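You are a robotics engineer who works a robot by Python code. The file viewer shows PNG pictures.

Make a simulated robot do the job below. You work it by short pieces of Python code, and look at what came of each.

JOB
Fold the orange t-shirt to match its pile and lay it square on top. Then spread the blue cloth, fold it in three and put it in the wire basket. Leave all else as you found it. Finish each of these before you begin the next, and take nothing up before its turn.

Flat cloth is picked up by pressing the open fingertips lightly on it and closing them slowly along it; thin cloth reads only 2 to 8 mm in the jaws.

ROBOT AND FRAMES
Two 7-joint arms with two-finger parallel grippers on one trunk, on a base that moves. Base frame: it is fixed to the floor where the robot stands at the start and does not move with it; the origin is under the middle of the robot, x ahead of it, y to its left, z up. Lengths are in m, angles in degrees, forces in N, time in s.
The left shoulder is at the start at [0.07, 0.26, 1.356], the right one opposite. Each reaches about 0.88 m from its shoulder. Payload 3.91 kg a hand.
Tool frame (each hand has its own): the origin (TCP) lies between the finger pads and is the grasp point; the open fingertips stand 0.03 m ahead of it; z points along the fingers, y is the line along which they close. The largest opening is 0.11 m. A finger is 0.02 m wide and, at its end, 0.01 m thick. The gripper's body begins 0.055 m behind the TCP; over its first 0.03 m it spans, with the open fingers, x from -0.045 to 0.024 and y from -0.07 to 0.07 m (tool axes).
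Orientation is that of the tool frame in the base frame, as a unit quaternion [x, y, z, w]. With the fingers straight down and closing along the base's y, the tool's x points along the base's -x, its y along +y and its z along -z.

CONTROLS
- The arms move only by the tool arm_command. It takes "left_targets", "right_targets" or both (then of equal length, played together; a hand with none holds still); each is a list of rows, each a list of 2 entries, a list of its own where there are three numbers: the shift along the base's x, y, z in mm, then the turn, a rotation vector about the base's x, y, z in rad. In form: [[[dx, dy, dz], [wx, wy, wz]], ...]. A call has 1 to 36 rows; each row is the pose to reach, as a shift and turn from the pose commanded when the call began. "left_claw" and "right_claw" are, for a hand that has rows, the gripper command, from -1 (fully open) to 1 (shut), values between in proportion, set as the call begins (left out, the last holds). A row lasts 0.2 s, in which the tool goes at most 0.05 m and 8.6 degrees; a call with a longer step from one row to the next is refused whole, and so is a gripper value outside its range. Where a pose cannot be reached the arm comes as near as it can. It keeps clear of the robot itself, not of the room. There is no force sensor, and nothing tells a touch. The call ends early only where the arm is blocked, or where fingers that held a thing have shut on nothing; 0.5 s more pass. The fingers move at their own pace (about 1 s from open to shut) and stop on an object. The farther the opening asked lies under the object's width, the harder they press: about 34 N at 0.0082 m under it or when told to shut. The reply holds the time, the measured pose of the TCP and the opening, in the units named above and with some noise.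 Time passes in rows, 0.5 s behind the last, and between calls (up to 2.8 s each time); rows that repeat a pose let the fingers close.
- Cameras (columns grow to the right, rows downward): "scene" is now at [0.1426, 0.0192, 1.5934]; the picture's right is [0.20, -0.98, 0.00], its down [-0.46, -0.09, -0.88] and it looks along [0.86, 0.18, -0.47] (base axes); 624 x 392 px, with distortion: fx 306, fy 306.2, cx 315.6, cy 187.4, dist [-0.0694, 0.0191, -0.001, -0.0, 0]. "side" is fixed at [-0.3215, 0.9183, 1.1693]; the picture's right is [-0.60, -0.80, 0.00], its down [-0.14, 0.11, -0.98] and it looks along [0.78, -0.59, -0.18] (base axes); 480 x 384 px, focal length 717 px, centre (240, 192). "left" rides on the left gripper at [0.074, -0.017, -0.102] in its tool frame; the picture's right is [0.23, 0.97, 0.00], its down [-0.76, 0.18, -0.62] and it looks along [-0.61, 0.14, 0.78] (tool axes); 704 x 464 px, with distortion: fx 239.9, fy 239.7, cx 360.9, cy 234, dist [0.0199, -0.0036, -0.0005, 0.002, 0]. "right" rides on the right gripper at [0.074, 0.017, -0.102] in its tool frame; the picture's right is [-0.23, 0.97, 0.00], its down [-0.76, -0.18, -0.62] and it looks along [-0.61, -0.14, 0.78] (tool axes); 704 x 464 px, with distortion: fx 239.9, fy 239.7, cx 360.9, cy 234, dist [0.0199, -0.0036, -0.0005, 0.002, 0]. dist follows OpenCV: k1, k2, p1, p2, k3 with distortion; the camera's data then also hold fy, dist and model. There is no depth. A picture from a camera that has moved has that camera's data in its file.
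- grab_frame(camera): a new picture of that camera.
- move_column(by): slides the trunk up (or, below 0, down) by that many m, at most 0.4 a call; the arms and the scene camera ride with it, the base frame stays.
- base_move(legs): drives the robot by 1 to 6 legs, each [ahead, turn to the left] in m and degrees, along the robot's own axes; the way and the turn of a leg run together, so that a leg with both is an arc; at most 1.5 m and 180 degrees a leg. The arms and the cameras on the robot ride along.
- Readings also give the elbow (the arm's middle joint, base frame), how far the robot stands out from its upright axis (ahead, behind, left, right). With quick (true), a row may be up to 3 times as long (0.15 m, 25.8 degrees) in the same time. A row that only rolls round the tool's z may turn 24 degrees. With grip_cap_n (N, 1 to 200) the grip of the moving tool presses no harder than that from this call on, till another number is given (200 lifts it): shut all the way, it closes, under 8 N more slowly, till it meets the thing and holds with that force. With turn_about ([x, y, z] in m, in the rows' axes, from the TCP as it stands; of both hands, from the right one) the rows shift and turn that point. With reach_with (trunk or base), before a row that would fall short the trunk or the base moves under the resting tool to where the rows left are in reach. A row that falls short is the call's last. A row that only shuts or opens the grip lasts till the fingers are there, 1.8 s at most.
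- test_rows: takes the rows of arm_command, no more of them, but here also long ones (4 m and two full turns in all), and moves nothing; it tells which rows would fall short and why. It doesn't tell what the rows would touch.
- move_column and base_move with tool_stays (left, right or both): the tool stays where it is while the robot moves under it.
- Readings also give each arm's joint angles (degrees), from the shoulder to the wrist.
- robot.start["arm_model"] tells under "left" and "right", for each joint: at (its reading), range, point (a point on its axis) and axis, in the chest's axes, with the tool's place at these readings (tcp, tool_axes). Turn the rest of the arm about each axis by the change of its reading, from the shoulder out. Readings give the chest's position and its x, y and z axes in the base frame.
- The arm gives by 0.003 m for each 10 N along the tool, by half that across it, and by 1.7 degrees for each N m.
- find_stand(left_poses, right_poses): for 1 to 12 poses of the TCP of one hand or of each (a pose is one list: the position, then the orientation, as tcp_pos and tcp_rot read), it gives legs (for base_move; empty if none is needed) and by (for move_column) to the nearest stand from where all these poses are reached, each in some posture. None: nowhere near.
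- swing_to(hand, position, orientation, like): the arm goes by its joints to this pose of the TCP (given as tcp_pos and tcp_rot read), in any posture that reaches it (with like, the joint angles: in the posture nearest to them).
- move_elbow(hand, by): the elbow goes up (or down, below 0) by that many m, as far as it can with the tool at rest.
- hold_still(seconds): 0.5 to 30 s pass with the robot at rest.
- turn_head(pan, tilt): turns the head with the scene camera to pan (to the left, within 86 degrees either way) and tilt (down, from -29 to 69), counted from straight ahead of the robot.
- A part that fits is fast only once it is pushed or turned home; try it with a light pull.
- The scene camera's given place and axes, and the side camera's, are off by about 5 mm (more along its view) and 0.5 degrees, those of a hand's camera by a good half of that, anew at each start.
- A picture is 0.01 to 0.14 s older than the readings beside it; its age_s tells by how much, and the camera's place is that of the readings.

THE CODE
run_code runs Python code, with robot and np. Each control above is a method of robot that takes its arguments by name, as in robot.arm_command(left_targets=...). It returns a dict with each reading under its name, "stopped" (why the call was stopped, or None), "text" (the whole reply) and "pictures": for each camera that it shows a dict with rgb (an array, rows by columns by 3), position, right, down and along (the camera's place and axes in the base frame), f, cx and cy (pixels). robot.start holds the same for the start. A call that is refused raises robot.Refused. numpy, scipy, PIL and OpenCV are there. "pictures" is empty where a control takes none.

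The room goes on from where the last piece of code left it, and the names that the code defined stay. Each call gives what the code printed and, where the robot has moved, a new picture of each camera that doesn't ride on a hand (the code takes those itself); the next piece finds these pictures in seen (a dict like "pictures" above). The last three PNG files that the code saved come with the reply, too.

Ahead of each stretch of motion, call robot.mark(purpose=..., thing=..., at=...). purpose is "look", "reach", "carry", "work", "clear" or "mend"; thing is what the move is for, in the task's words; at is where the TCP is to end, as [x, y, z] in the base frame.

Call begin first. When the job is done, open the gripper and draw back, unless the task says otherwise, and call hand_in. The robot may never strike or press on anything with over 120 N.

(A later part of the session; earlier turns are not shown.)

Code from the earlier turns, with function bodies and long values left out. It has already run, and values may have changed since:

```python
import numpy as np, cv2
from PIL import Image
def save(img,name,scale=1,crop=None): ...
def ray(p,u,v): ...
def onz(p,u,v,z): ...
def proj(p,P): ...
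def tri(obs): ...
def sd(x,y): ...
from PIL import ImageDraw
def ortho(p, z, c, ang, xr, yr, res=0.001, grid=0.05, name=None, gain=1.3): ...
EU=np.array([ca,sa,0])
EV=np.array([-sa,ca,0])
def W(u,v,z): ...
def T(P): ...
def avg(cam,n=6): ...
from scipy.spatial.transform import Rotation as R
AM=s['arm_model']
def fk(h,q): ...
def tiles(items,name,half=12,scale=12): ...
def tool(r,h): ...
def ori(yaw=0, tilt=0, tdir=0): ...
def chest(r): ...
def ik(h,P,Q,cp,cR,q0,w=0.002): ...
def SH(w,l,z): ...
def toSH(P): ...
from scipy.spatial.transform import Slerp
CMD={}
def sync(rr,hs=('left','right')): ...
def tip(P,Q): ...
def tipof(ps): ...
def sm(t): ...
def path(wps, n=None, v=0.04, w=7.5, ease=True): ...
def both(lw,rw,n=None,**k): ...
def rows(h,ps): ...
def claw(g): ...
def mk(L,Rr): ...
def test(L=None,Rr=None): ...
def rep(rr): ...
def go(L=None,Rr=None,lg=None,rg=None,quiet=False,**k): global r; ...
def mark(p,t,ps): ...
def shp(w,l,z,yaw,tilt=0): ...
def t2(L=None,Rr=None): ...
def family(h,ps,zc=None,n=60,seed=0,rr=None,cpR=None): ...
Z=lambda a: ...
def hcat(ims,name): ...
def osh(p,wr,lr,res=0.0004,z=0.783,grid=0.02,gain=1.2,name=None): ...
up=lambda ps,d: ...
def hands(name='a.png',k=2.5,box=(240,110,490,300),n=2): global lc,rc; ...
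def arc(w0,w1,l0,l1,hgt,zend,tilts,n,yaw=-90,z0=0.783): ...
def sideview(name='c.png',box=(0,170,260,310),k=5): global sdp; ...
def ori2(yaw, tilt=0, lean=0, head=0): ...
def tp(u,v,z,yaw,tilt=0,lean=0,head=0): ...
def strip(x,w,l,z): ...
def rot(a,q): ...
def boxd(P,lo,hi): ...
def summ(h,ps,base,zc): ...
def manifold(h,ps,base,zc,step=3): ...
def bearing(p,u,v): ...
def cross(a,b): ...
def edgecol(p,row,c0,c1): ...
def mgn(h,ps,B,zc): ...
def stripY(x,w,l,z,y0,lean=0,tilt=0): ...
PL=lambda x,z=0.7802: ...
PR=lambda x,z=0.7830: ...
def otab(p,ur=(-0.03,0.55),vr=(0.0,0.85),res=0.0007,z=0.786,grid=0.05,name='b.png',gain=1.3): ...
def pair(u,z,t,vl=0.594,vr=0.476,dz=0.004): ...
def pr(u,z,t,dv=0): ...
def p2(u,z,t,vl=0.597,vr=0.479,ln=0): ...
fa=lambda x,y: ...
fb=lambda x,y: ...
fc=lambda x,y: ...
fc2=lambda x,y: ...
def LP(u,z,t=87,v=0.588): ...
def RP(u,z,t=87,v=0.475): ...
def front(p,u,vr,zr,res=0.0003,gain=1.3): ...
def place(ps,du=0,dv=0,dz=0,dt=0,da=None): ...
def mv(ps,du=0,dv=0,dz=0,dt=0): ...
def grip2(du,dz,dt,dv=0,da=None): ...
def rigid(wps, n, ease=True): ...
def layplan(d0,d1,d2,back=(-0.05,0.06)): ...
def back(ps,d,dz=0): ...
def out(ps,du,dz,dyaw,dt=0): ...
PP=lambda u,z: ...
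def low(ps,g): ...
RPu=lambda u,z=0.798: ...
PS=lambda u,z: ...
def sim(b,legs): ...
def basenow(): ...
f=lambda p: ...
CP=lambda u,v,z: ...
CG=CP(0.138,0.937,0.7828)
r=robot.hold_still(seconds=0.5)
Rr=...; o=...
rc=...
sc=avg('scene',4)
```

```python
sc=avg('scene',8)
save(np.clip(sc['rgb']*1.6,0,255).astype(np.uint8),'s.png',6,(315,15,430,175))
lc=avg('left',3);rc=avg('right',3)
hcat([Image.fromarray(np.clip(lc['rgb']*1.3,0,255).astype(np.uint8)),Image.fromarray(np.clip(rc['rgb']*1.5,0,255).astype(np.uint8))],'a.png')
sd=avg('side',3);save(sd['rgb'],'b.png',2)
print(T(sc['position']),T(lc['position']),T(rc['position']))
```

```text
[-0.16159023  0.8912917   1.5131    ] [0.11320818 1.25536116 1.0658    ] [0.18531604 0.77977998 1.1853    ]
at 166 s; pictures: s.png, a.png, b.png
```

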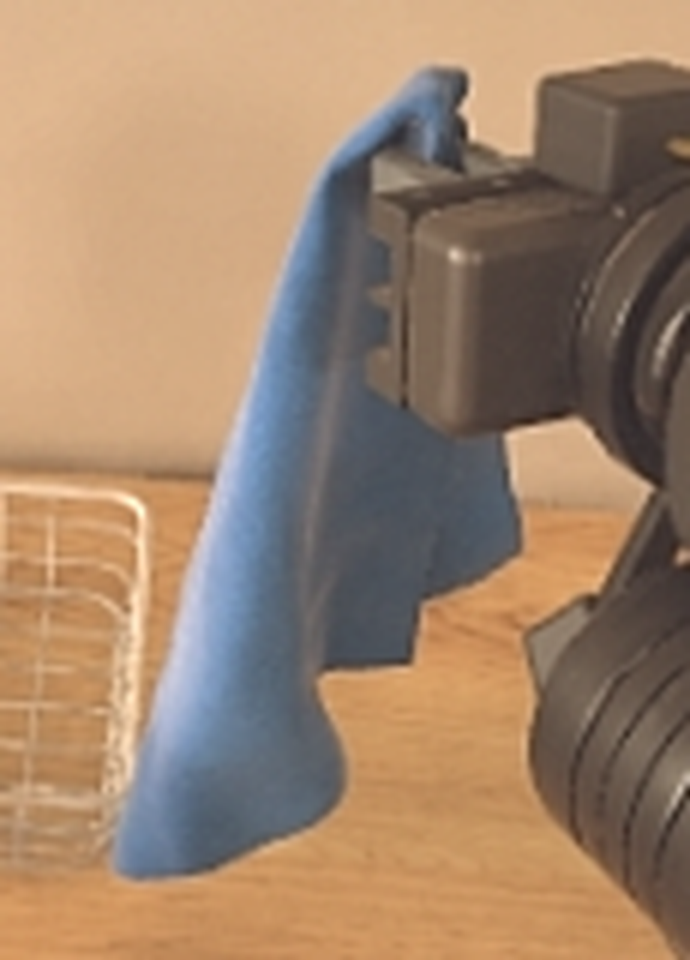

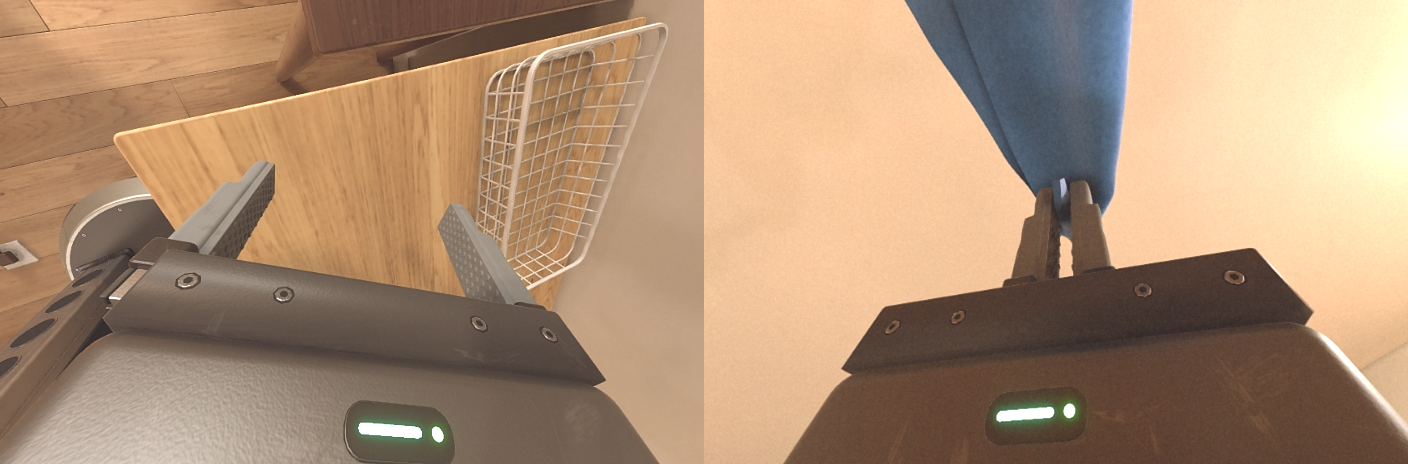

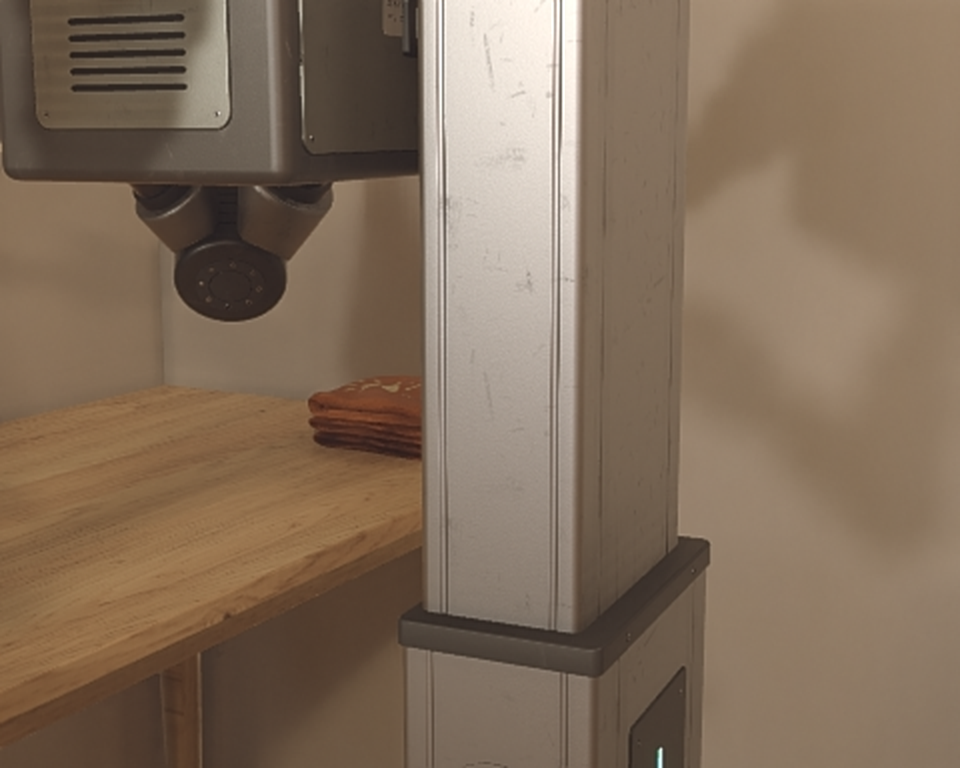

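```python
def onu(p,x,y,u):
    o,d=ray(p,x,y);t=(u-T(o)[0])/(d@EU);return T(o+t*d)
pin=np.array([0.33,0.82,1.21])
for px in [(383.6,125.5),(402,106.5),(335,160.5),(372,149),(368,127),(385,115)]:
    print(px,[ (onu(sc,*px,u).round(3).tolist(), round(np.linalg.norm(onu(sc,*px,u)-pin),3)) for u in (0.25,0.3,0.35,0.4,0.45)])
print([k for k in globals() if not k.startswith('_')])
for ps in [tp(0.24,1.08,0.98,-90,0,65,25),tp(0.24,1.08,1.0,-90,0,70,35),tp(0.2,1.05,1.0,-90,0,70,45)]:
    L=path([CMD['left'],ps]);t2(L)
```

```text
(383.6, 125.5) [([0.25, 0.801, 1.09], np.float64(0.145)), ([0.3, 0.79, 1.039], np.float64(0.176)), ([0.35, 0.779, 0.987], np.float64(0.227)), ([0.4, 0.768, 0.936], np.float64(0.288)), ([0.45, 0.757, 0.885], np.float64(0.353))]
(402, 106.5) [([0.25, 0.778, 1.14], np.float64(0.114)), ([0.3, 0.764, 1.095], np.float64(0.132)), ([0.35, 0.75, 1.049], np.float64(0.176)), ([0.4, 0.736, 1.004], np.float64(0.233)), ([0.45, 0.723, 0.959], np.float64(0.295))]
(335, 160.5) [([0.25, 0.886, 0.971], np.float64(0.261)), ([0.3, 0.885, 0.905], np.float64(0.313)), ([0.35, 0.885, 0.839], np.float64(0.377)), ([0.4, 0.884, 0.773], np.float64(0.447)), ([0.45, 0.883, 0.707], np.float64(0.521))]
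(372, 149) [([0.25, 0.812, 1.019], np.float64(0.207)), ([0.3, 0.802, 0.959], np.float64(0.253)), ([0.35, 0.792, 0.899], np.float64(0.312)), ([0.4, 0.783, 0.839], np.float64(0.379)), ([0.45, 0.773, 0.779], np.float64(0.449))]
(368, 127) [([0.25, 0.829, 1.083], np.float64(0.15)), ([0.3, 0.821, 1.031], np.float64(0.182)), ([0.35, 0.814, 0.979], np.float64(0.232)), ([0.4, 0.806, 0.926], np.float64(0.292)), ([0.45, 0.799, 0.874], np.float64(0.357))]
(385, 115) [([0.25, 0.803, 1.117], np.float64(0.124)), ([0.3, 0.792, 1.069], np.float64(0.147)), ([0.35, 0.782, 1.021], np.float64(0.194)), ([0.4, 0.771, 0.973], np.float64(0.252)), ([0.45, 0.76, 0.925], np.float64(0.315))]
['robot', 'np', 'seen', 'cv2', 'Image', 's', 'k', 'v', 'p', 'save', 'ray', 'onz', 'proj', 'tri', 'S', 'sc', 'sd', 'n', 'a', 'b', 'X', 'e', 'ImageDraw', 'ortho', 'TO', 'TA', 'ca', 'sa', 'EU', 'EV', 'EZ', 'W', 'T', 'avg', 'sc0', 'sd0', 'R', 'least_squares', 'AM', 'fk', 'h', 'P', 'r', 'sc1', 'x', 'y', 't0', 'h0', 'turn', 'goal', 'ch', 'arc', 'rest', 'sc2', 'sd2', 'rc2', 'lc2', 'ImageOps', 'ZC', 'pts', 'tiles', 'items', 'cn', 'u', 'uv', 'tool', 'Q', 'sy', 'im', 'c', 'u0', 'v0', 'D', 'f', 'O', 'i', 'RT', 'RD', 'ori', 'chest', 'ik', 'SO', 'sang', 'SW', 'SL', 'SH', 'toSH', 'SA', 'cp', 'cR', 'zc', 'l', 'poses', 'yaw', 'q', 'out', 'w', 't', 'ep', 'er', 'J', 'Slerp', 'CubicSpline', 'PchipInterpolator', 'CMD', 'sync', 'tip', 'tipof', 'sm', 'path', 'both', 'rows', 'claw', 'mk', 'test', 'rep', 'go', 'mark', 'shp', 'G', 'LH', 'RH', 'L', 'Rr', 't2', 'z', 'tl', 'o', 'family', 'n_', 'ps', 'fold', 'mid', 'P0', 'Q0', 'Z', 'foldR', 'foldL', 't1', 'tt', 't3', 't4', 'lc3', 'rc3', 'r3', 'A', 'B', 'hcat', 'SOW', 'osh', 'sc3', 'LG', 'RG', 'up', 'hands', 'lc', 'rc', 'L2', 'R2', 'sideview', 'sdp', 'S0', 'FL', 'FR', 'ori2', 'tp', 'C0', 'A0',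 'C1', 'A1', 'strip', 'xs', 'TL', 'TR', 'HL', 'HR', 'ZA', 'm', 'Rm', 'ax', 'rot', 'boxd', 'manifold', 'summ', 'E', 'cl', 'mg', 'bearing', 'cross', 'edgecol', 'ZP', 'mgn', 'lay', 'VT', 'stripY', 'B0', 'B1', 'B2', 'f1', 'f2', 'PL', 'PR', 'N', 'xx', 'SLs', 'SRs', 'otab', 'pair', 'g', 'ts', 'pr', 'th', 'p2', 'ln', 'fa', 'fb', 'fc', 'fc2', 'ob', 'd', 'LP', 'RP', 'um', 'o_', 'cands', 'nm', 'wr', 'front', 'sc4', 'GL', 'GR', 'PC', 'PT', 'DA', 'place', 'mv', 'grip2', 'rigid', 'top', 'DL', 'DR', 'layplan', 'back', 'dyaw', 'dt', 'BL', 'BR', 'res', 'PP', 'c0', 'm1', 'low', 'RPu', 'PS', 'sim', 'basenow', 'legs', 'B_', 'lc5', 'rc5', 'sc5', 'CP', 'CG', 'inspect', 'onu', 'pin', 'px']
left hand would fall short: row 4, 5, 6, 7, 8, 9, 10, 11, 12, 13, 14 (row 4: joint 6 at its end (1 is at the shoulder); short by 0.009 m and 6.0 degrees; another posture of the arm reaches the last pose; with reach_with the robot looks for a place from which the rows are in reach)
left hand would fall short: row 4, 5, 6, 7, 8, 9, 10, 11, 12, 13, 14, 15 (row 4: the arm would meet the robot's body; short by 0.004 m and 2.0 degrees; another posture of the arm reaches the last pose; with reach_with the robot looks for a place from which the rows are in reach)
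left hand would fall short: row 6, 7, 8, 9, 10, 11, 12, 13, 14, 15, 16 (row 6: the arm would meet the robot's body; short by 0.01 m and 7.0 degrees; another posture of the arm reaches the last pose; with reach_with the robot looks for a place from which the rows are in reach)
at 166 s; pictures: scene, side
```

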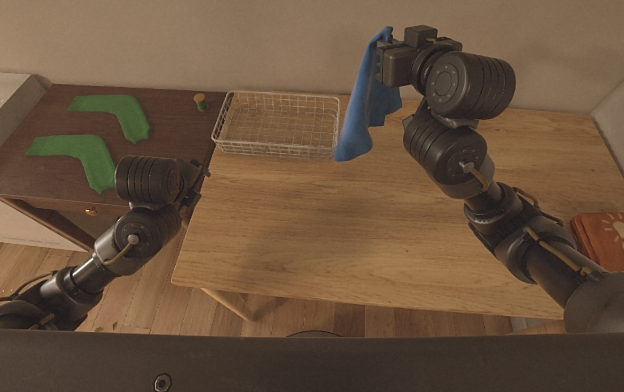

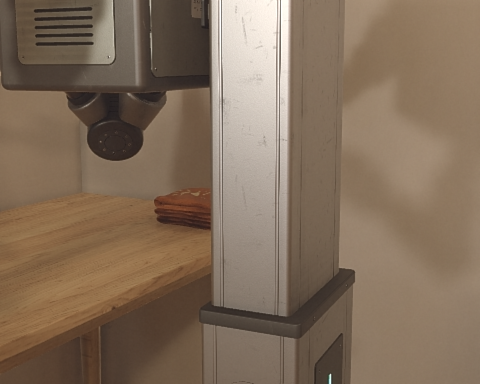

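```python
for j in robot.start['arm_model']['left']['joints'] if 'joints' in robot.start['arm_model']['left'] else robot.start['arm_model']['left']: print(j)
Q=CMD['left'][1];print('left axes in T',[np.round([Q.apply(a)@EU,Q.apply(a)@EV,Q.apply(a)[2]],2) for a in np.eye(3)])
print(r["right joints allow a turn about the tool's z of"])
```

```text
at
range
point
axis
slides
tcp
tool_axes
left axes in T [array([0.33, 0.91, 0.27]), array([ 0.86, -0.4 ,  0.32]), array([ 0.4 ,  0.12, -0.91])]
[190.0, -150.0]
at 166 s; pictures: none, as the robot has not moved
```

```python
B=basenow();zc=r['chest position'][2];print(B,zc);print(AM['left']['range'])
for yaw in (0,-45,-90,-135,-180):
  for tl,hd in ((70,-30),(70,-60),(50,-40),(85,-45)):
    print(yaw,tl,hd,summ('left',tp(0.25,1.02,0.96,yaw,tl,0,hd),B,zc))
```

```text
[-0.28004604  0.88095429  5.5       ] 1.3196
[[-66.0, 170.0], [-23.0, 147.0], [-147.0, 147.0], [2.0, 144.0], [-84.0, 84.0], [-115.0, 115.0], [-172.0, 172.0]]
0 70 -30  dn m28 c65 [1, 9, -9, 116, -36, -38, 23] vmin1.06; out m28 c80 [59, 40, -116, 116, 39, -38, 54] vmin1.34;
0 70 -60  dn m42 c96 [26, 36, -38, 102, -40, -2, 42] vmin1.23; out m40 c97 [53, 47, -88, 103, -4, 3, 57] vmin1.39;
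0 50 -40  dn m28 c85 [32, 32, -41, 115, -54, -41, 72] vmin1.23; out m27 c92 [62, 42, -89, 116, -24, -36, 84] vmin1.34;
0 85 -45  dn m41 c91 [5, 21, -16, 103, -35, -3, 24] vmin1.10; out m41 c96 [48, 43, -104, 103, 34, -2, 53] vmin1.37;
-45 70 -30  dn m28 c65 [1, 9, -9, 116, -36, -38, -22] vmin1.06; out m28 c68 [59, 40, -116, 116, 39, -38, 9] vmin1.34;
-45 70 -60  dn m42 c96 [26, 36, -38, 102, -40, -2, -3] vmin1.23; out m40 c98 [53, 47, -88, 103, -4, 3, 12] vmin1.39;
-45 50 -40  dn m28 c69 [32, 32, -41, 115, -54, -41, 27] vmin1.23; out m27 c76 [62, 42, -89, 116, -24, -36, 39] vmin1.34;
-45 85 -45  dn m41 c91 [5, 21, -16, 103, -35, -3, -21] vmin1.10; out m41 c95 [48, 43, -104, 103, 34, -2, 8] vmin1.37;
-90 70 -30  dn m28 c65 [1, 9, -9, 116, -36, -38, -67] vmin1.06; out m28 c68 [59, 40, -116, 116, 39, -38, -36] vmin1.34;
-90 70 -60  dn m42 c96 [26, 36, -38, 102, -40, -2, -48] vmin1.23; out m40 c98 [53, 47, -88, 103, -4, 3, -33] vmin1.39;
-90 50 -40  dn m28 c63 [32, 32, -41, 115, -54, -41, -18] vmin1.23; out m27 c68 [62, 42, -89, 116, -24, -36, -6] vmin1.34;
-90 85 -45  dn m41 c91 [5, 21, -16, 103, -35, -3, -66] vmin1.10; out m41 c95 [48, 43, -104, 103, 34, -2, -37] vmin1.37;
-135 70 -30  dn m28 c65 [1, 9, -9, 116, -36, -38, -112] vmin1.06; out m28 c80 [59, 40, -116, 116, 39, -38, -81] vmin1.34;
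-135 70 -60  dn m42 c96 [26, 36, -38, 102, -40, -2, -93] vmin1.23; out m40 c97 [53, 47, -88, 103, -4, 3, -78] vmin1.39;
-135 50 -40  dn m28 c72 [32, 32, -41, 115, -54, -41, -63] vmin1.23; out m27 c73 [62, 42, -89, 116, -24, -36, -51] vmin1.34;
-135 85 -45  dn m41 c91 [5, 21, -16, 103, -35, -3, -111] vmin1.10; out m41 c96 [48, 43, -104, 103, 34, -2, -82] vmin1.37;
-180 70 -30  dn m27 c100 [34, 41, -78, 116, 18, -35, -135] vmin1.06; out m28 c96 [59, 40, -116, 116, 39, -38, -126] vmin1.34;
-180 70 -60  dn m41 c96 [40, 45, -67, 103, -18, 2, -129] vmin1.23; out m40 c96 [53, 47, -88, 103, -4, 3, -123] vmin1.39;
-180 50 -40  dn m28 c89 [32, 32, -41, 115, -54, -41, -108] vmin1.23; out m27 c87 [62, 42, -89, 116, -24, -36, -96] vmin1.34;
-180 85 -45  dn m37 c97 [33, 44, -78, 104, 17, 0, -134] vmin1.12; out m41 c97 [48, 43, -104, 103, 34, -2, -127] vmin1.37;
at 166 s; pictures: none, as the robot has not moved
```

```python
LP=tp(0.22,1.06,0.98,-90,75,0,-38)
L=path([CMD['left'],tp(0.19,1.16,0.95,-100,48,0,-12),LP]);o=t2(L)
if 'every row' in o['text']:
    mark('reach','second corner of the blue cloth',LP);go(L,lg=0.07)
    lc=avg('left',4);sc=avg('scene',6)
    save(np.clip(lc['rgb']*1.2,0,255).astype(np.uint8),'a.png',2)
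```

```text
left hand would fall short: row 5, 6, 7, 8, 9, 10 (row 5: joint 7 at its end (1 is at the shoulder); short by 0.014 m and 8.0 degrees; another posture of the arm reaches the last pose; with reach_with the robot looks for a place from which the rows are in reach)
at 166 s; pictures: scene, side
```

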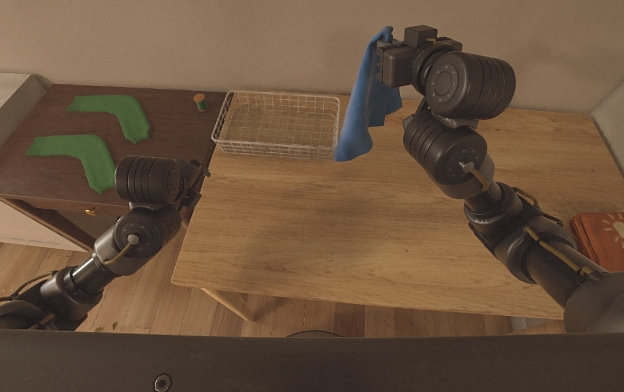

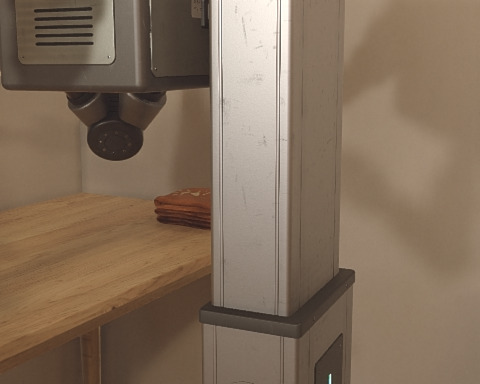

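```python
def fkw(h,q):
    cp,cR=chest(r);p,M,pts=fk(h,q);return (cR@p+cp,R.from_matrix(cR@M))
def jpath(h,q1,target,n=8):
    q0=np.array(r[h+'_joint angles'],float);a=fkw(h,q0);b=fkw(h,q1);s=CMD[h];o=[]
    for t in np.linspace(0,1,n+1):
        p=fkw(h,q0+(np.array(q1)-q0)*t)
        dq=Slerp([0,1],R.concatenate([s[1]*a[1].inv(),target[1]*b[1].inv()]))(t)
        o.append((p[0]+(1-t)*(s[0]-a[0])+t*(target[0]-b[0]),dq*p[1]))
    return o
q,E,cl,mg=manifold('left',LP,B,zc);q0=np.array(r['left_joint angles'])
k=np.argmin(np.linalg.norm((q-q0)[:,:4],axis=1));print(q[k].round())
wp=jpath('left',q[k],LP)
for p in wp: print(T(tipof(p)).round(3),[np.round([p[1].apply(a)@EU,p[1].apply(a)@EV,p[1].apply(a)[2]],2).tolist() for a in np.eye(3)[[0,2]]])
L=path(wp);print(len(L));o=t2(L)
```

```text
[ 12.  44. -43. 119.  -7. -19. -48.]
[0.158 1.198 0.93 ] [[0.33, 0.91, 0.27], [0.4, 0.12, -0.91]]
[0.192 1.21  0.942] [[0.25, 0.9, 0.36], [0.55, 0.18, -0.82]]
[0.221 1.21  0.955] [[0.19, 0.89, 0.41], [0.68, 0.18, -0.71]]
[0.245 1.2   0.969] [[0.16, 0.89, 0.42], [0.79, 0.13, -0.6]]
[0.261 1.18  0.979] [[0.18, 0.9, 0.39], [0.87, 0.04, -0.5]]
[0.267 1.153 0.986] [[0.25, 0.91, 0.33], [0.91, -0.1, -0.41]]
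[0.262 1.122 0.988] [[0.35, 0.9, 0.24], [0.9, -0.26, -0.34]]
[0.246 1.09  0.985] [[0.48, 0.87, 0.13], [0.85, -0.43, -0.29]]
[0.22 1.06 0.98] [[0.62, 0.79, -0.0], [0.76, -0.59, -0.26]]
13
every row is in reach
at 166 s; pictures: scene, side
```

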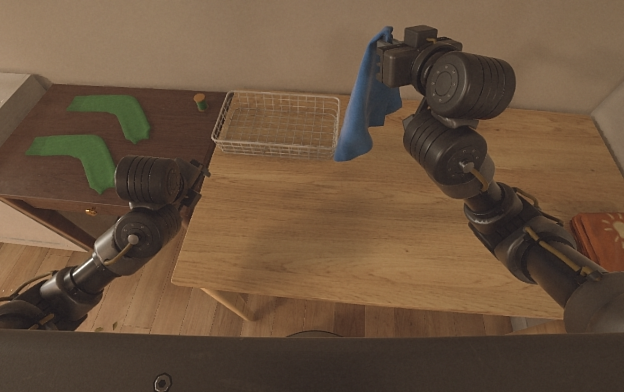

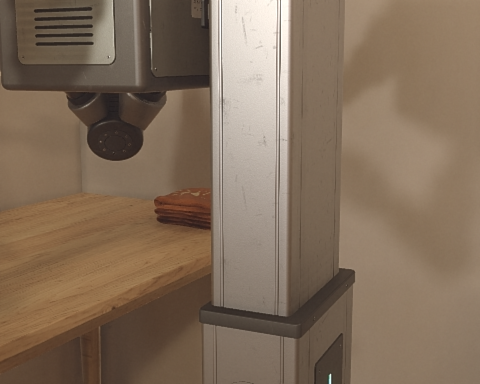

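```python
mark('reach','second corner of the blue cloth',LP);go(L,lg=0.07)
lc=avg('left',4);sc=avg('scene',6)
save(np.clip(lc['rgb']*1.2,0,255).astype(np.uint8),'a.png',2)
save(np.clip(sc['rgb']*1.6,0,255).astype(np.uint8),'s.png',6,(315,15,430,175))
```

```text
left tipT [0.2192 1.0601 0.9797] err mm [-0.8  0.  -0.2] deg 0.3 grip 0.0699 q [1.8, 30.1, -17.6, 118.9, -30.2, -20.6, -53.1] elbT [-0.21  1.33  0.99]
right tipT [0.3295 0.82   1.21  ] err mm [-0.5 -0.  -0.1] deg 0.2 grip 0.009 q [41.2, 13.5, -44.8, 130.8, 54.2, -90.7, -15.7] elbT [0.08 0.58 1.05]
t 169.2 chest z 1.3193 stopped None
at 170 s; pictures: scene, side, a.png, s.png
```

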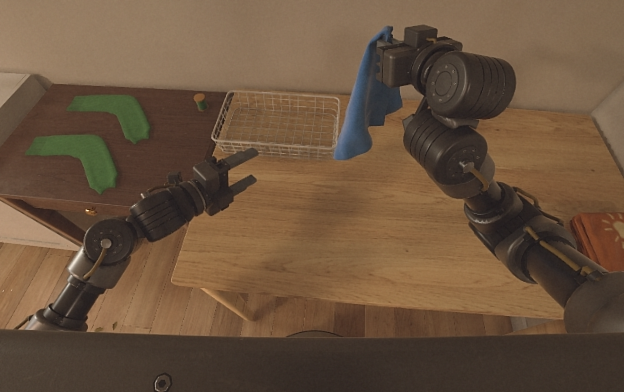

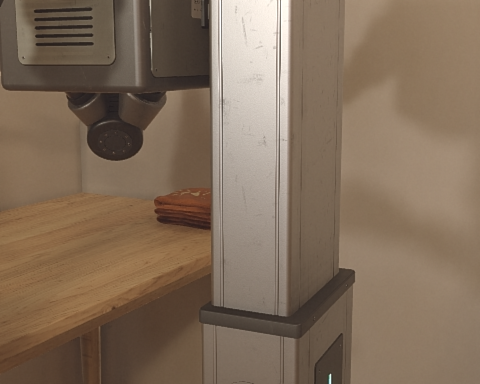

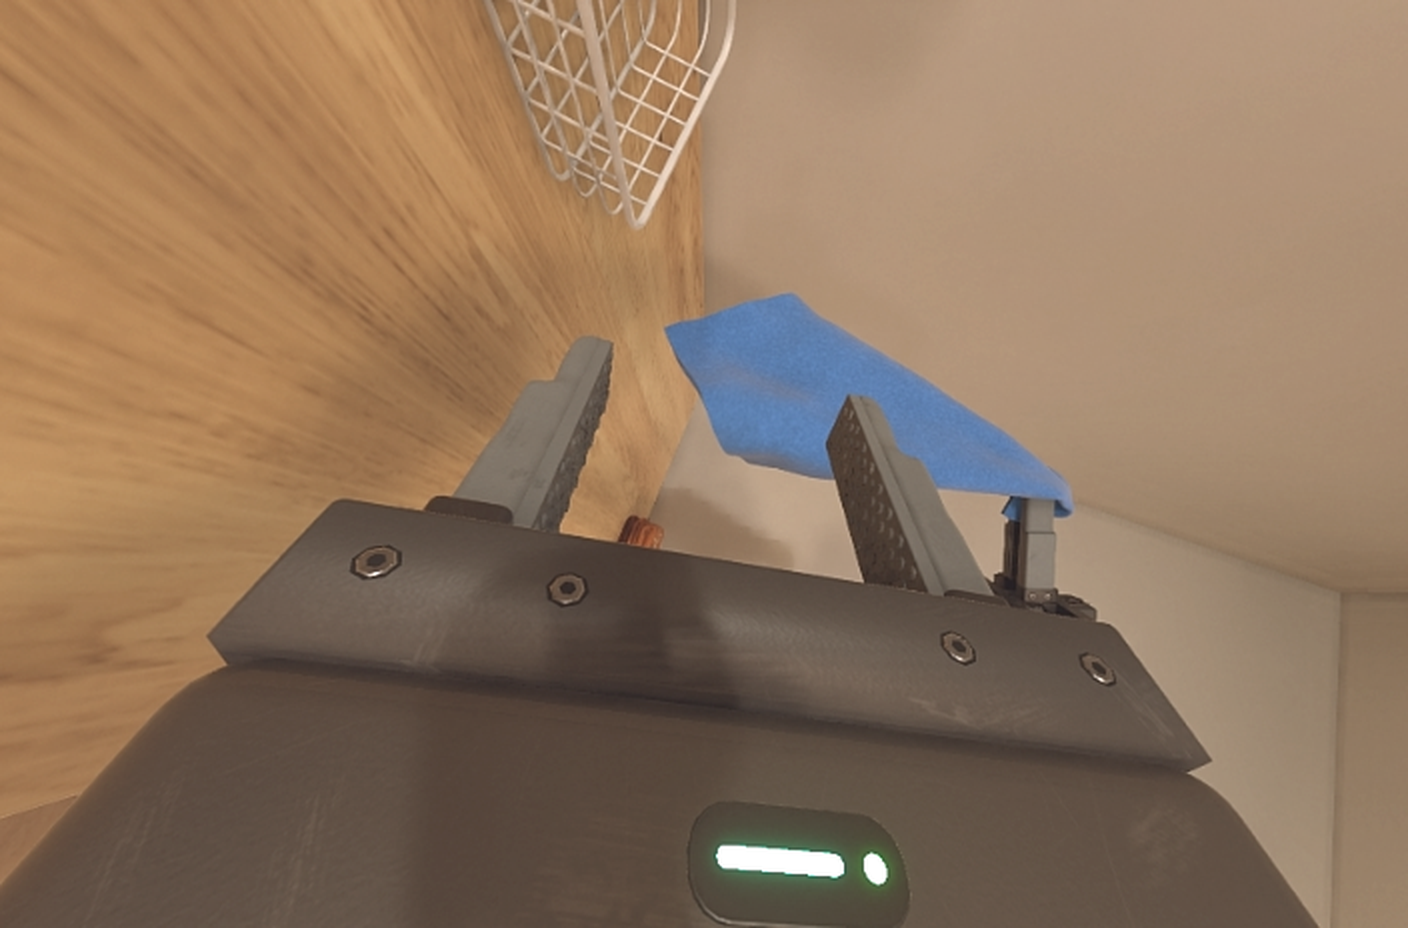

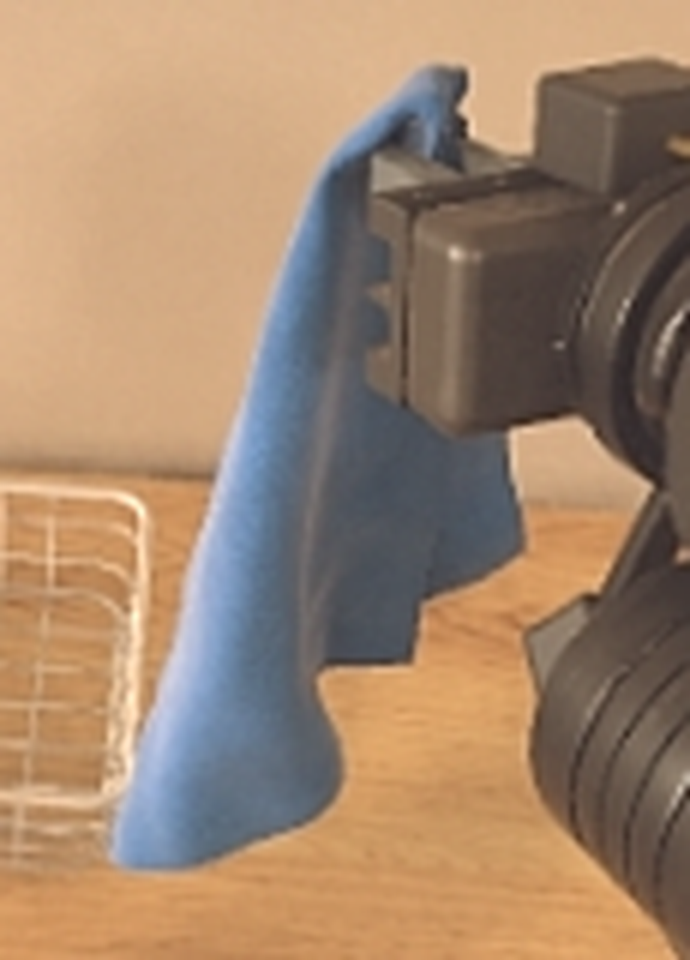

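```python
lc=avg('left',10)
im=Image.fromarray(np.clip(lc['rgb']*1.15,0,255).astype(np.uint8)).crop((320,130,560,280)).resize((240*6,150*6),Image.LANCZOS).rotate(90,expand=True);im.save('a.png')
sp={'low':(335,159.5),'lobe':(372,148),'c1':(383.6,125.5),'c2':(402,106.5),'k':(368,127)}
lp={'bot':(333,164),'far':(396,147),'near':(363,227),'near2':(375,231)}
for a,x in sp.items():
    for b,y in lp.items():
        X,e=tri([(sc,*x),(lc,*y)]);
        if np.abs(e).max()<12: print(a,b,T(X).round(3),e,np.linalg.norm(T(X)-pin).round(3))
# epipolar lines
D=ImageDraw.Draw(im0:=Image.fromarray(lc['rgb']).resize((704*3,464*3),Image.LANCZOS))
for a,x in sp.items():
    for u in np.arange(0.28,0.52,0.02):
        P_=onu(sc,*x,u);uv=(proj(lc,W(*P_))[0]+.5)*3;D.ellipse([uv[0]-2,uv[1]-2,uv[0]+2,uv[1]+2],fill='red');D.text((uv[0]+3,uv[1]),a+'%.2f'%u,fill='yellow')
im0.crop((900,350,1700,850)).resize((1440,900)).save('b.png')
```

```text
low bot [0.319 0.887 0.898] [array([-0.5, -3.3]), array([-4.8,  3.4])] 0.319
low near [0.251 0.886 0.975] [array([-0.1, -0.5]), array([-0.8,  0.5])] 0.257
low near2 [0.246 0.888 0.989] [array([-0.4, -3. ]), array([-4. ,  2.7])] 0.245
lobe bot [0.378 0.788 0.871] [array([-0.1, -0.4]), array([-0.5,  0.3])] 0.344
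lobe near [0.282 0.804 0.974] [array([0.3, 3.1]), array([ 3.3, -2.1])] 0.241
lobe near2 [0.275 0.807 0.992] [array([0. , 0.1]), array([ 0., -0.])] 0.225
c1 bot [0.419 0.754 0.878] [array([0.8, 9.9]), array([11.2, -6.3])] 0.35
c1 near2 [0.301 0.782 1.006] [array([ 1. , 10.4]), array([10.8, -6. ])] 0.21
c2 far [0.48  0.728 0.957] [array([-2.9, -7.7]), array([-8.3,  6.1])] 0.308
at 170 s; pictures: a.png, b.png
```

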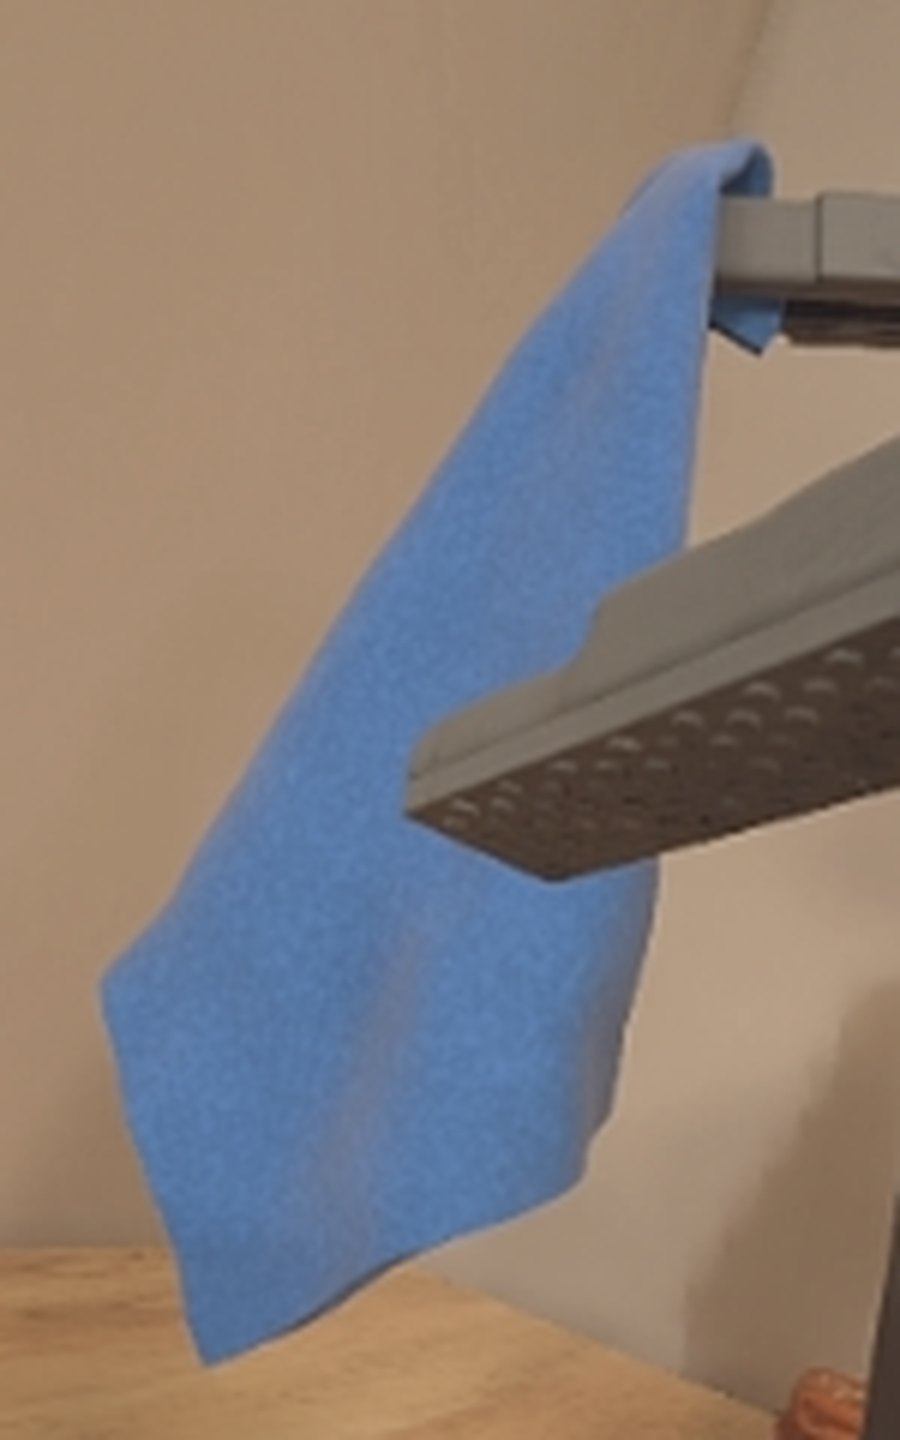

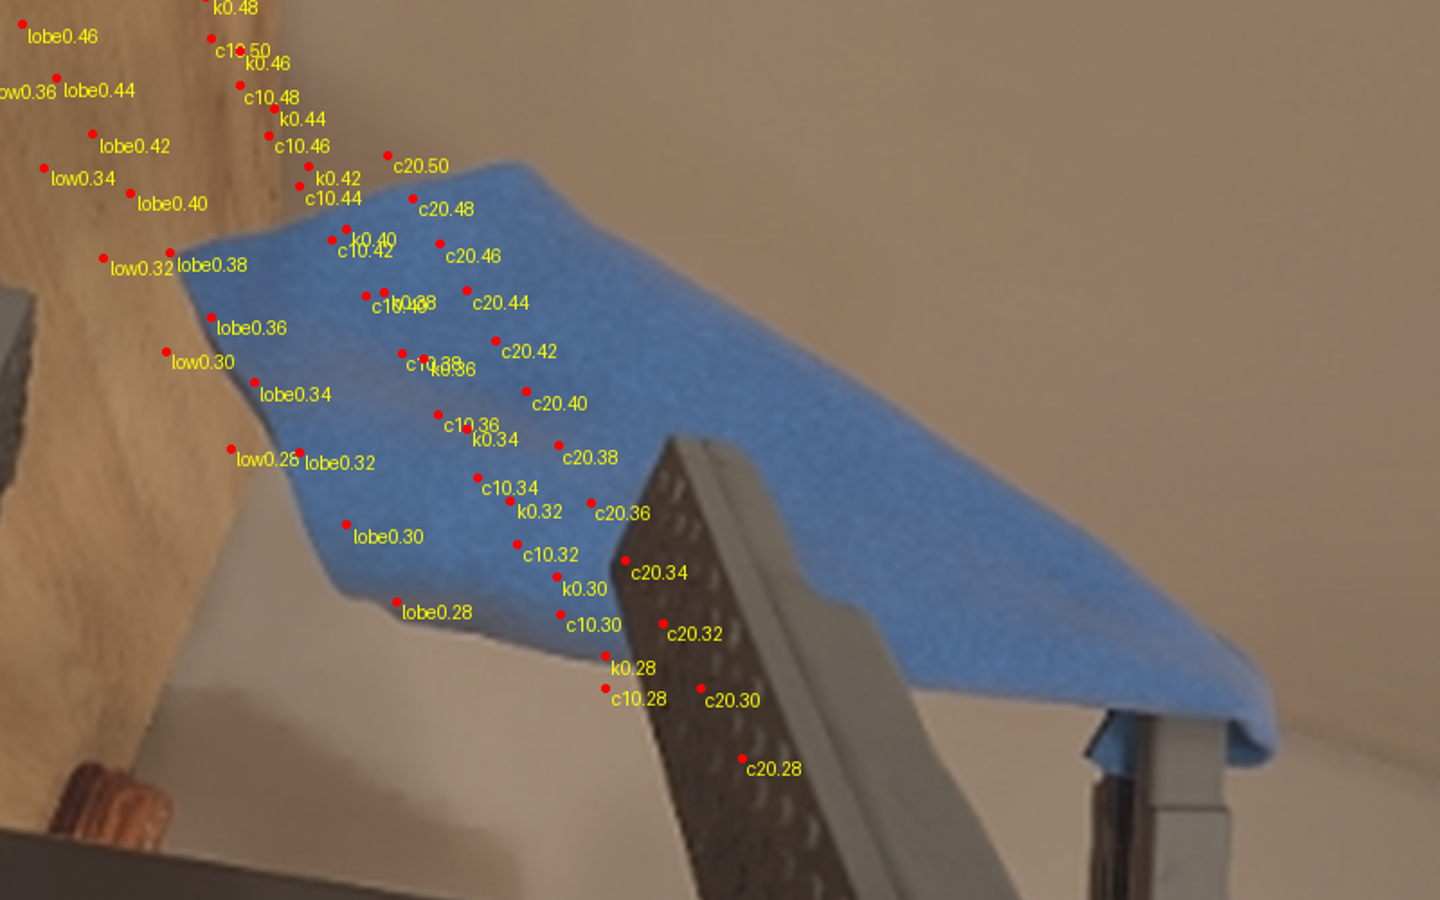

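```python
rc=avg('right',8);sc=avg('scene',16)
im=Image.fromarray(np.clip(rc['rgb']*1.5,0,255).astype(np.uint8)).crop((180,0,460,260)).resize((280*4,260*4),Image.LANCZOS).rotate(180);im.save('a.png')
g=sc['rgb'][15:175,315:430].astype(float);g=np.clip((g/255)**0.8*2.0*255-20,0,255).astype(np.uint8);save(g,'s.png',8)
for nm,(a,b),px in (('c1',((300,140),(252,2)),(383.6,125.5)),('c2',((270,110),(204,2)),(402,106.5))):
    o,d1=ray(rc,*a);_,d2=ray(rc,*b);n=np.cross(d1,d2);o2,d=ray(sc,*px);t=(o-o2)@n/(d@n);X=T(o2+t*d);print(nm,X.round(3),np.linalg.norm(X-pin))
```

```text
c1 [0.336 0.782 1.001] 0.21228369034083677
c2 [0.324 0.757 1.072] 0.15120611660202773
at 170 s; pictures: a.png, s.png
```

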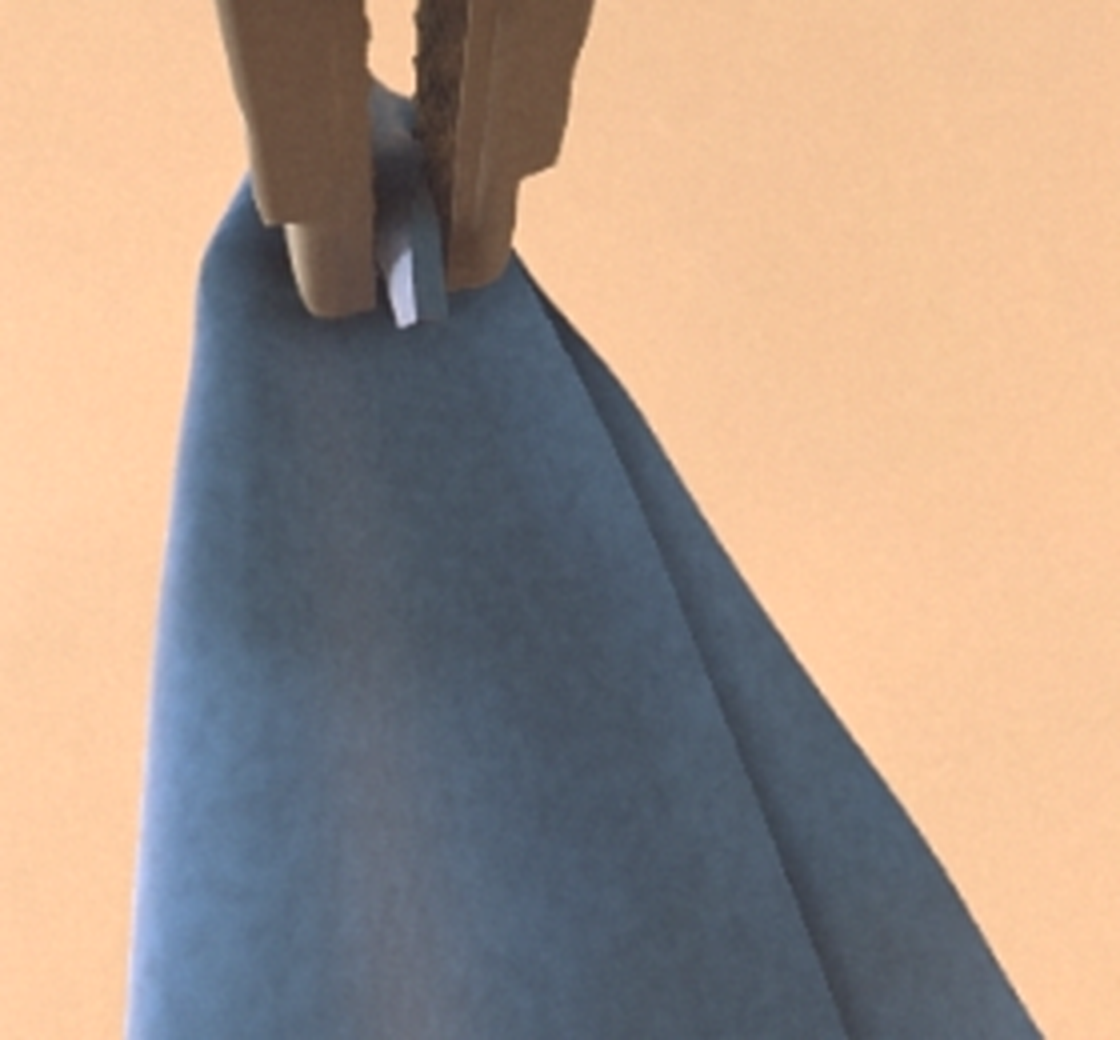

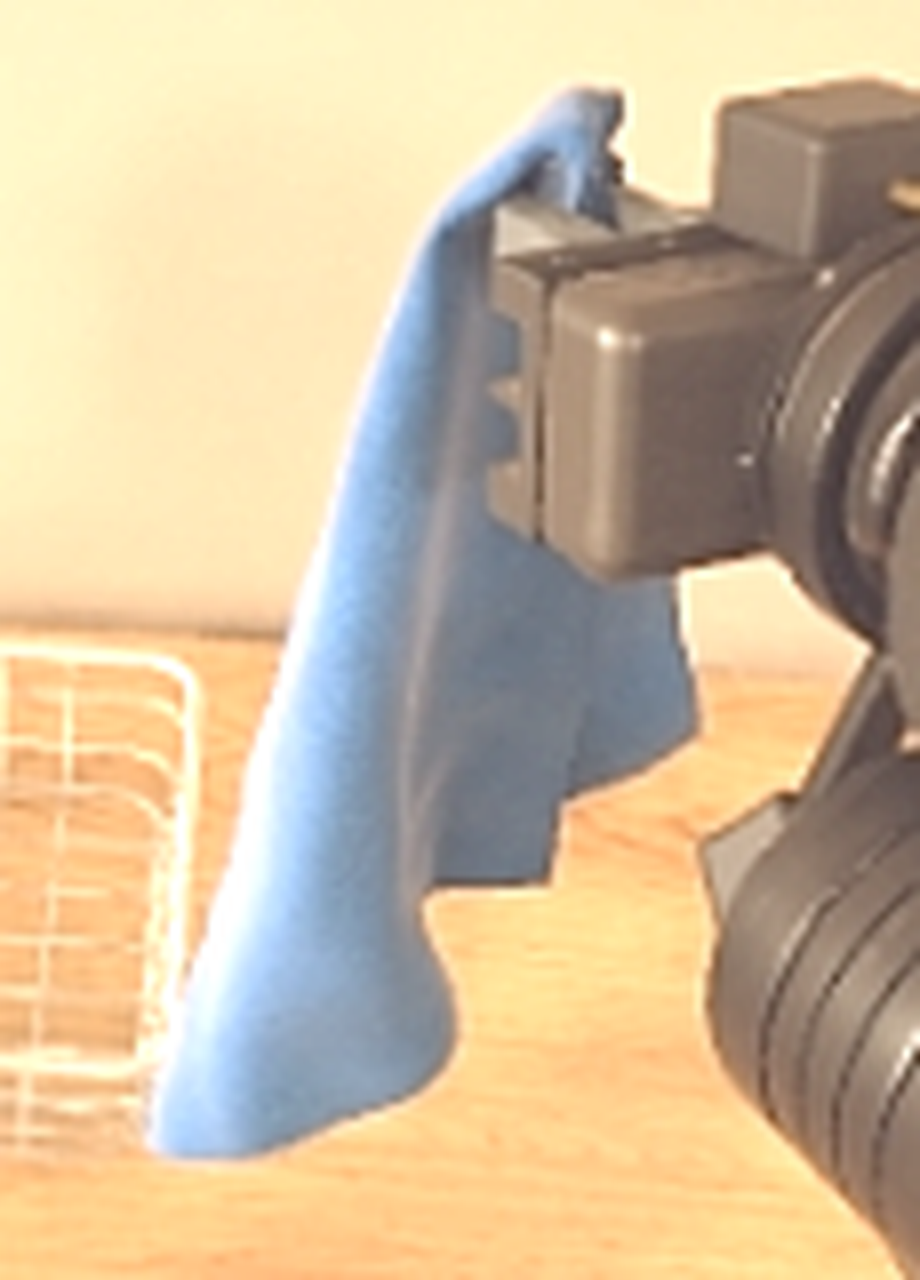

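```python
for yaw in (60,90,130):
  for tl,hd in ((70,60),(70,80),(80,75),(55,70)):
    print(yaw,tl,hd,summ('right',tp(0.28,0.78,1.19,yaw,tl,0,hd),B,zc))
print()
for hd in (-60,-80,-100,-120):
    print(hd,summ('left',tp(0.28,0.87,0.99,0,85,0,hd),B,zc))
```

```text
60 70 60  dn m17 c90 [42, 43, -17, 126, -66, -12, 25] vmin0.34; out m16 c92 [103, 61, -115, 127, -5, -10, 30] vmin0.33;
60 70 80  dn m32 c103 [58, 54, -45, 111, -48, 17, 12] vmin0.34; out m31 c104 [84, 61, -87, 112, -22, 20, 18] vmin0.34;
60 80 75  dn m29 c102 [42, 51, -29, 114, -44, 12, 9] vmin0.33; out m28 c103 [82, 63, -95, 116, -3, 16, 18] vmin0.33;
60 55 70  dn m25 c98 [77, 54, -61, 118, -55, 3, 30] vmin0.35; out m25 c99 [97, 57, -91, 119, -37, 6, 33] vmin0.35;
90 70 60  dn m17 c89 [42, 43, -17, 126, -66, -12, -5] vmin0.34; out m16 c90 [103, 61, -115, 127, -5, -10, 0] vmin0.33;
90 70 80  dn m32 c104 [58, 54, -45, 111, -48, 17, -18] vmin0.34; out m31 c105 [84, 61, -87, 112, -22, 20, -12] vmin0.34;
90 80 75  dn m29 c103 [42, 51, -29, 114, -44, 12, -21] vmin0.33; out m28 c104 [82, 63, -95, 116, -3, 16, -12] vmin0.33;
90 55 70  dn m25 c98 [77, 54, -61, 118, -55, 3, 0] vmin0.35; out m25 c99 [97, 57, -91, 119, -37, 6, 3] vmin0.35;
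130 70 60  dn m17 c90 [41, 43, -16, 126, -66, -12, -45] vmin0.33; out m16 c91 [113, 58, -131, 127, 4, -10, -39] vmin0.34;
130 70 80  dn m32 c102 [62, 56, -51, 111, -44, 18, -57] vmin0.34; out m31 c103 [84, 61, -87, 112, -22, 20, -52] vmin0.34;
130 80 75  dn m30 c100 [38, 46, -21, 114, -53, 11, -63] vmin0.33; out m28 c102 [87, 63, -103, 116, 1, 16, -51] vmin0.33;
130 55 70  dn m25 c99 [83, 56, -71, 118, -49, 4, -39] vmin0.35; out m24 c100 [104, 57, -101, 119, -32, 6, -36] vmin0.35;

-60  dn m50 c97 [47, 27, -84, 94, 7, 2, 51] vmin1.07; out m50 c97 [50, 27, -91, 94, 12, 1, 54] vmin1.26;
-80  dn m47 c92 [53, 24, -82, 79, -10, 29, 51] vmin1.15; out m47 c93 [58, 24, -92, 79, 0, 29, 57] vmin1.24;
-100  dn m35 c69 [62, 13, -85, 52, -33, 59, 36] vmin1.12; out m37 c73 [65, 14, -100, 56, -5, 60, 57] vmin1.08;
-120 none
at 170 s; pictures: none, as the robot has not moved
```

```python
RP=tp(0.29,0.76,1.21,90,78,0,75)
q,E,cl,mg=manifold('right',RP,B,zc);q0=np.array(r['right_joint angles'])
k=np.argmin(np.linalg.norm((q-q0)[:,:4],axis=1)+np.maximum(0,20-mg)*3);print(q[k].round())
wp=jpath('right',q[k],RP)
def show(wp):
    for p in wp: print(T(tipof(p)).round(3),[np.round([p[1].apply(a)@EU,p[1].apply(a)@EV,p[1].apply(a)[2]],2).tolist() for a in np.eye(3)[[0,2]]])
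show(wp)
Rr=path([CMD['right'],RP],w=6);print(len(Rr));o=t2(None,Rr);show(Rr[::3])
```

```text
[ 45.  52. -27. 112. -50.  15. -20.]
[0.33 0.82 1.21] [[-0.32, -0.13, -0.94], [0.87, 0.35, -0.34]]
[0.365 0.789 1.256] [[-0.06, -0.31, -0.95], [0.96, 0.25, -0.14]]
[0.383 0.776 1.298] [[0.18, -0.5, -0.85], [0.97, 0.25, 0.06]]
[0.388 0.78  1.327] [[0.39, -0.65, -0.66], [0.92, 0.34, 0.21]]
[0.383 0.793 1.334] [[0.56, -0.71, -0.42], [0.83, 0.49, 0.28]]
[0.372 0.805 1.319] [[0.7, -0.69, -0.2], [0.71, 0.66, 0.24]]
[0.353 0.806 1.288] [[0.81, -0.58, -0.04], [0.58, 0.81, 0.12]]
[0.326 0.792 1.247] [[0.9, -0.43, 0.03], [0.43, 0.9, -0.04]]
[0.29 0.76 1.21] [[0.97, -0.26, -0.0], [0.25, 0.94, -0.21]]
22
right hand would fall short: row 6, 7, 8, 9, 10, 11, 12, 13, 14, 15, 16, 17, 18, 19, 20, 21, 22 (row 6: the arm would meet the robot's body; short by 0.004 m and 5.0 degrees; another posture of the arm reaches the last pose; with reach_with the robot looks for a place from which the rows are in reach)
[0.329 0.818 1.21 ] [[-0.27, -0.17, -0.95], [0.87, 0.37, -0.32]]
[0.324 0.811 1.21 ] [[-0.1, -0.3, -0.95], [0.86, 0.46, -0.24]]
[0.318 0.803 1.21 ] [[0.13, -0.43, -0.89], [0.81, 0.57, -0.15]]
[0.312 0.793 1.21 ] [[0.39, -0.51, -0.77], [0.72, 0.69, -0.1]]
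[0.306 0.784 1.21 ] [[0.62, -0.52, -0.58], [0.6, 0.8, -0.08]]
[0.3   0.774 1.21 ] [[0.8, -0.47, -0.37], [0.46, 0.88, -0.1]]
[0.294 0.766 1.21 ] [[0.92, -0.37, -0.16], [0.34, 0.93, -0.15]]
[0.29 0.76 1.21] [[0.97, -0.26, -0.0], [0.25, 0.94, -0.21]]
at 170 s; pictures: scene, side
```

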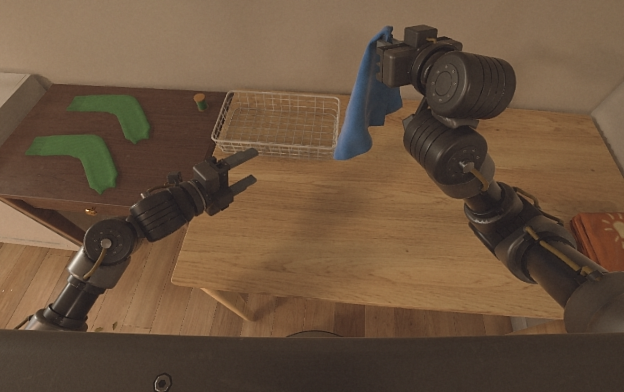

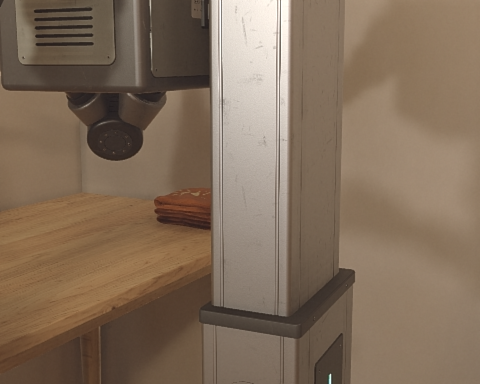

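```python
base_=path([CMD['right'],RP],8,ease=False);base_=[CMD['right']]+base_
best=None
for a,b in ((0.3,0.5),(0.3,0.8),(0.6,0.8),(1,1)):
    w2=[tip((1-a)*tipof(s)+a*tipof(j),Slerp([0,1],R.concatenate([s[1],j[1]]))(b)) for s,j in zip(base_,wp)]
    Rr=path(w2,w=6.5);print(a,b,len(Rr));o=t2(None,Rr)
    if 'every row' in o['text']: best=Rr;break
```

```text
0.3 0.5 22
right hand would fall short: row 5, 6, 7, 8, 9, 10, 11, 12, 13, 14, 15, 16, 17, 18, 19, 20, 21, 22 (row 5: the arm would meet the robot's body; short by 0.005 m and 5.0 degrees; another posture of the arm reaches the last pose; with reach_with the robot looks for a place from which the rows are in reach)
0.3 0.8 23
right hand would fall short: row 5, 6, 7, 8, 9, 10, 11, 12, 13, 14, 15, 16, 17, 18, 19, 20, 21, 22, 23 (row 5: the arm can't take that pose from this posture; short by 0.005 m and 7.0 degrees; another posture of the arm reaches the last pose; with reach_with the robot looks for a place from which the rows are in reach)
0.6 0.8 23
every row is in reach
at 170 s; pictures: scene, side
```

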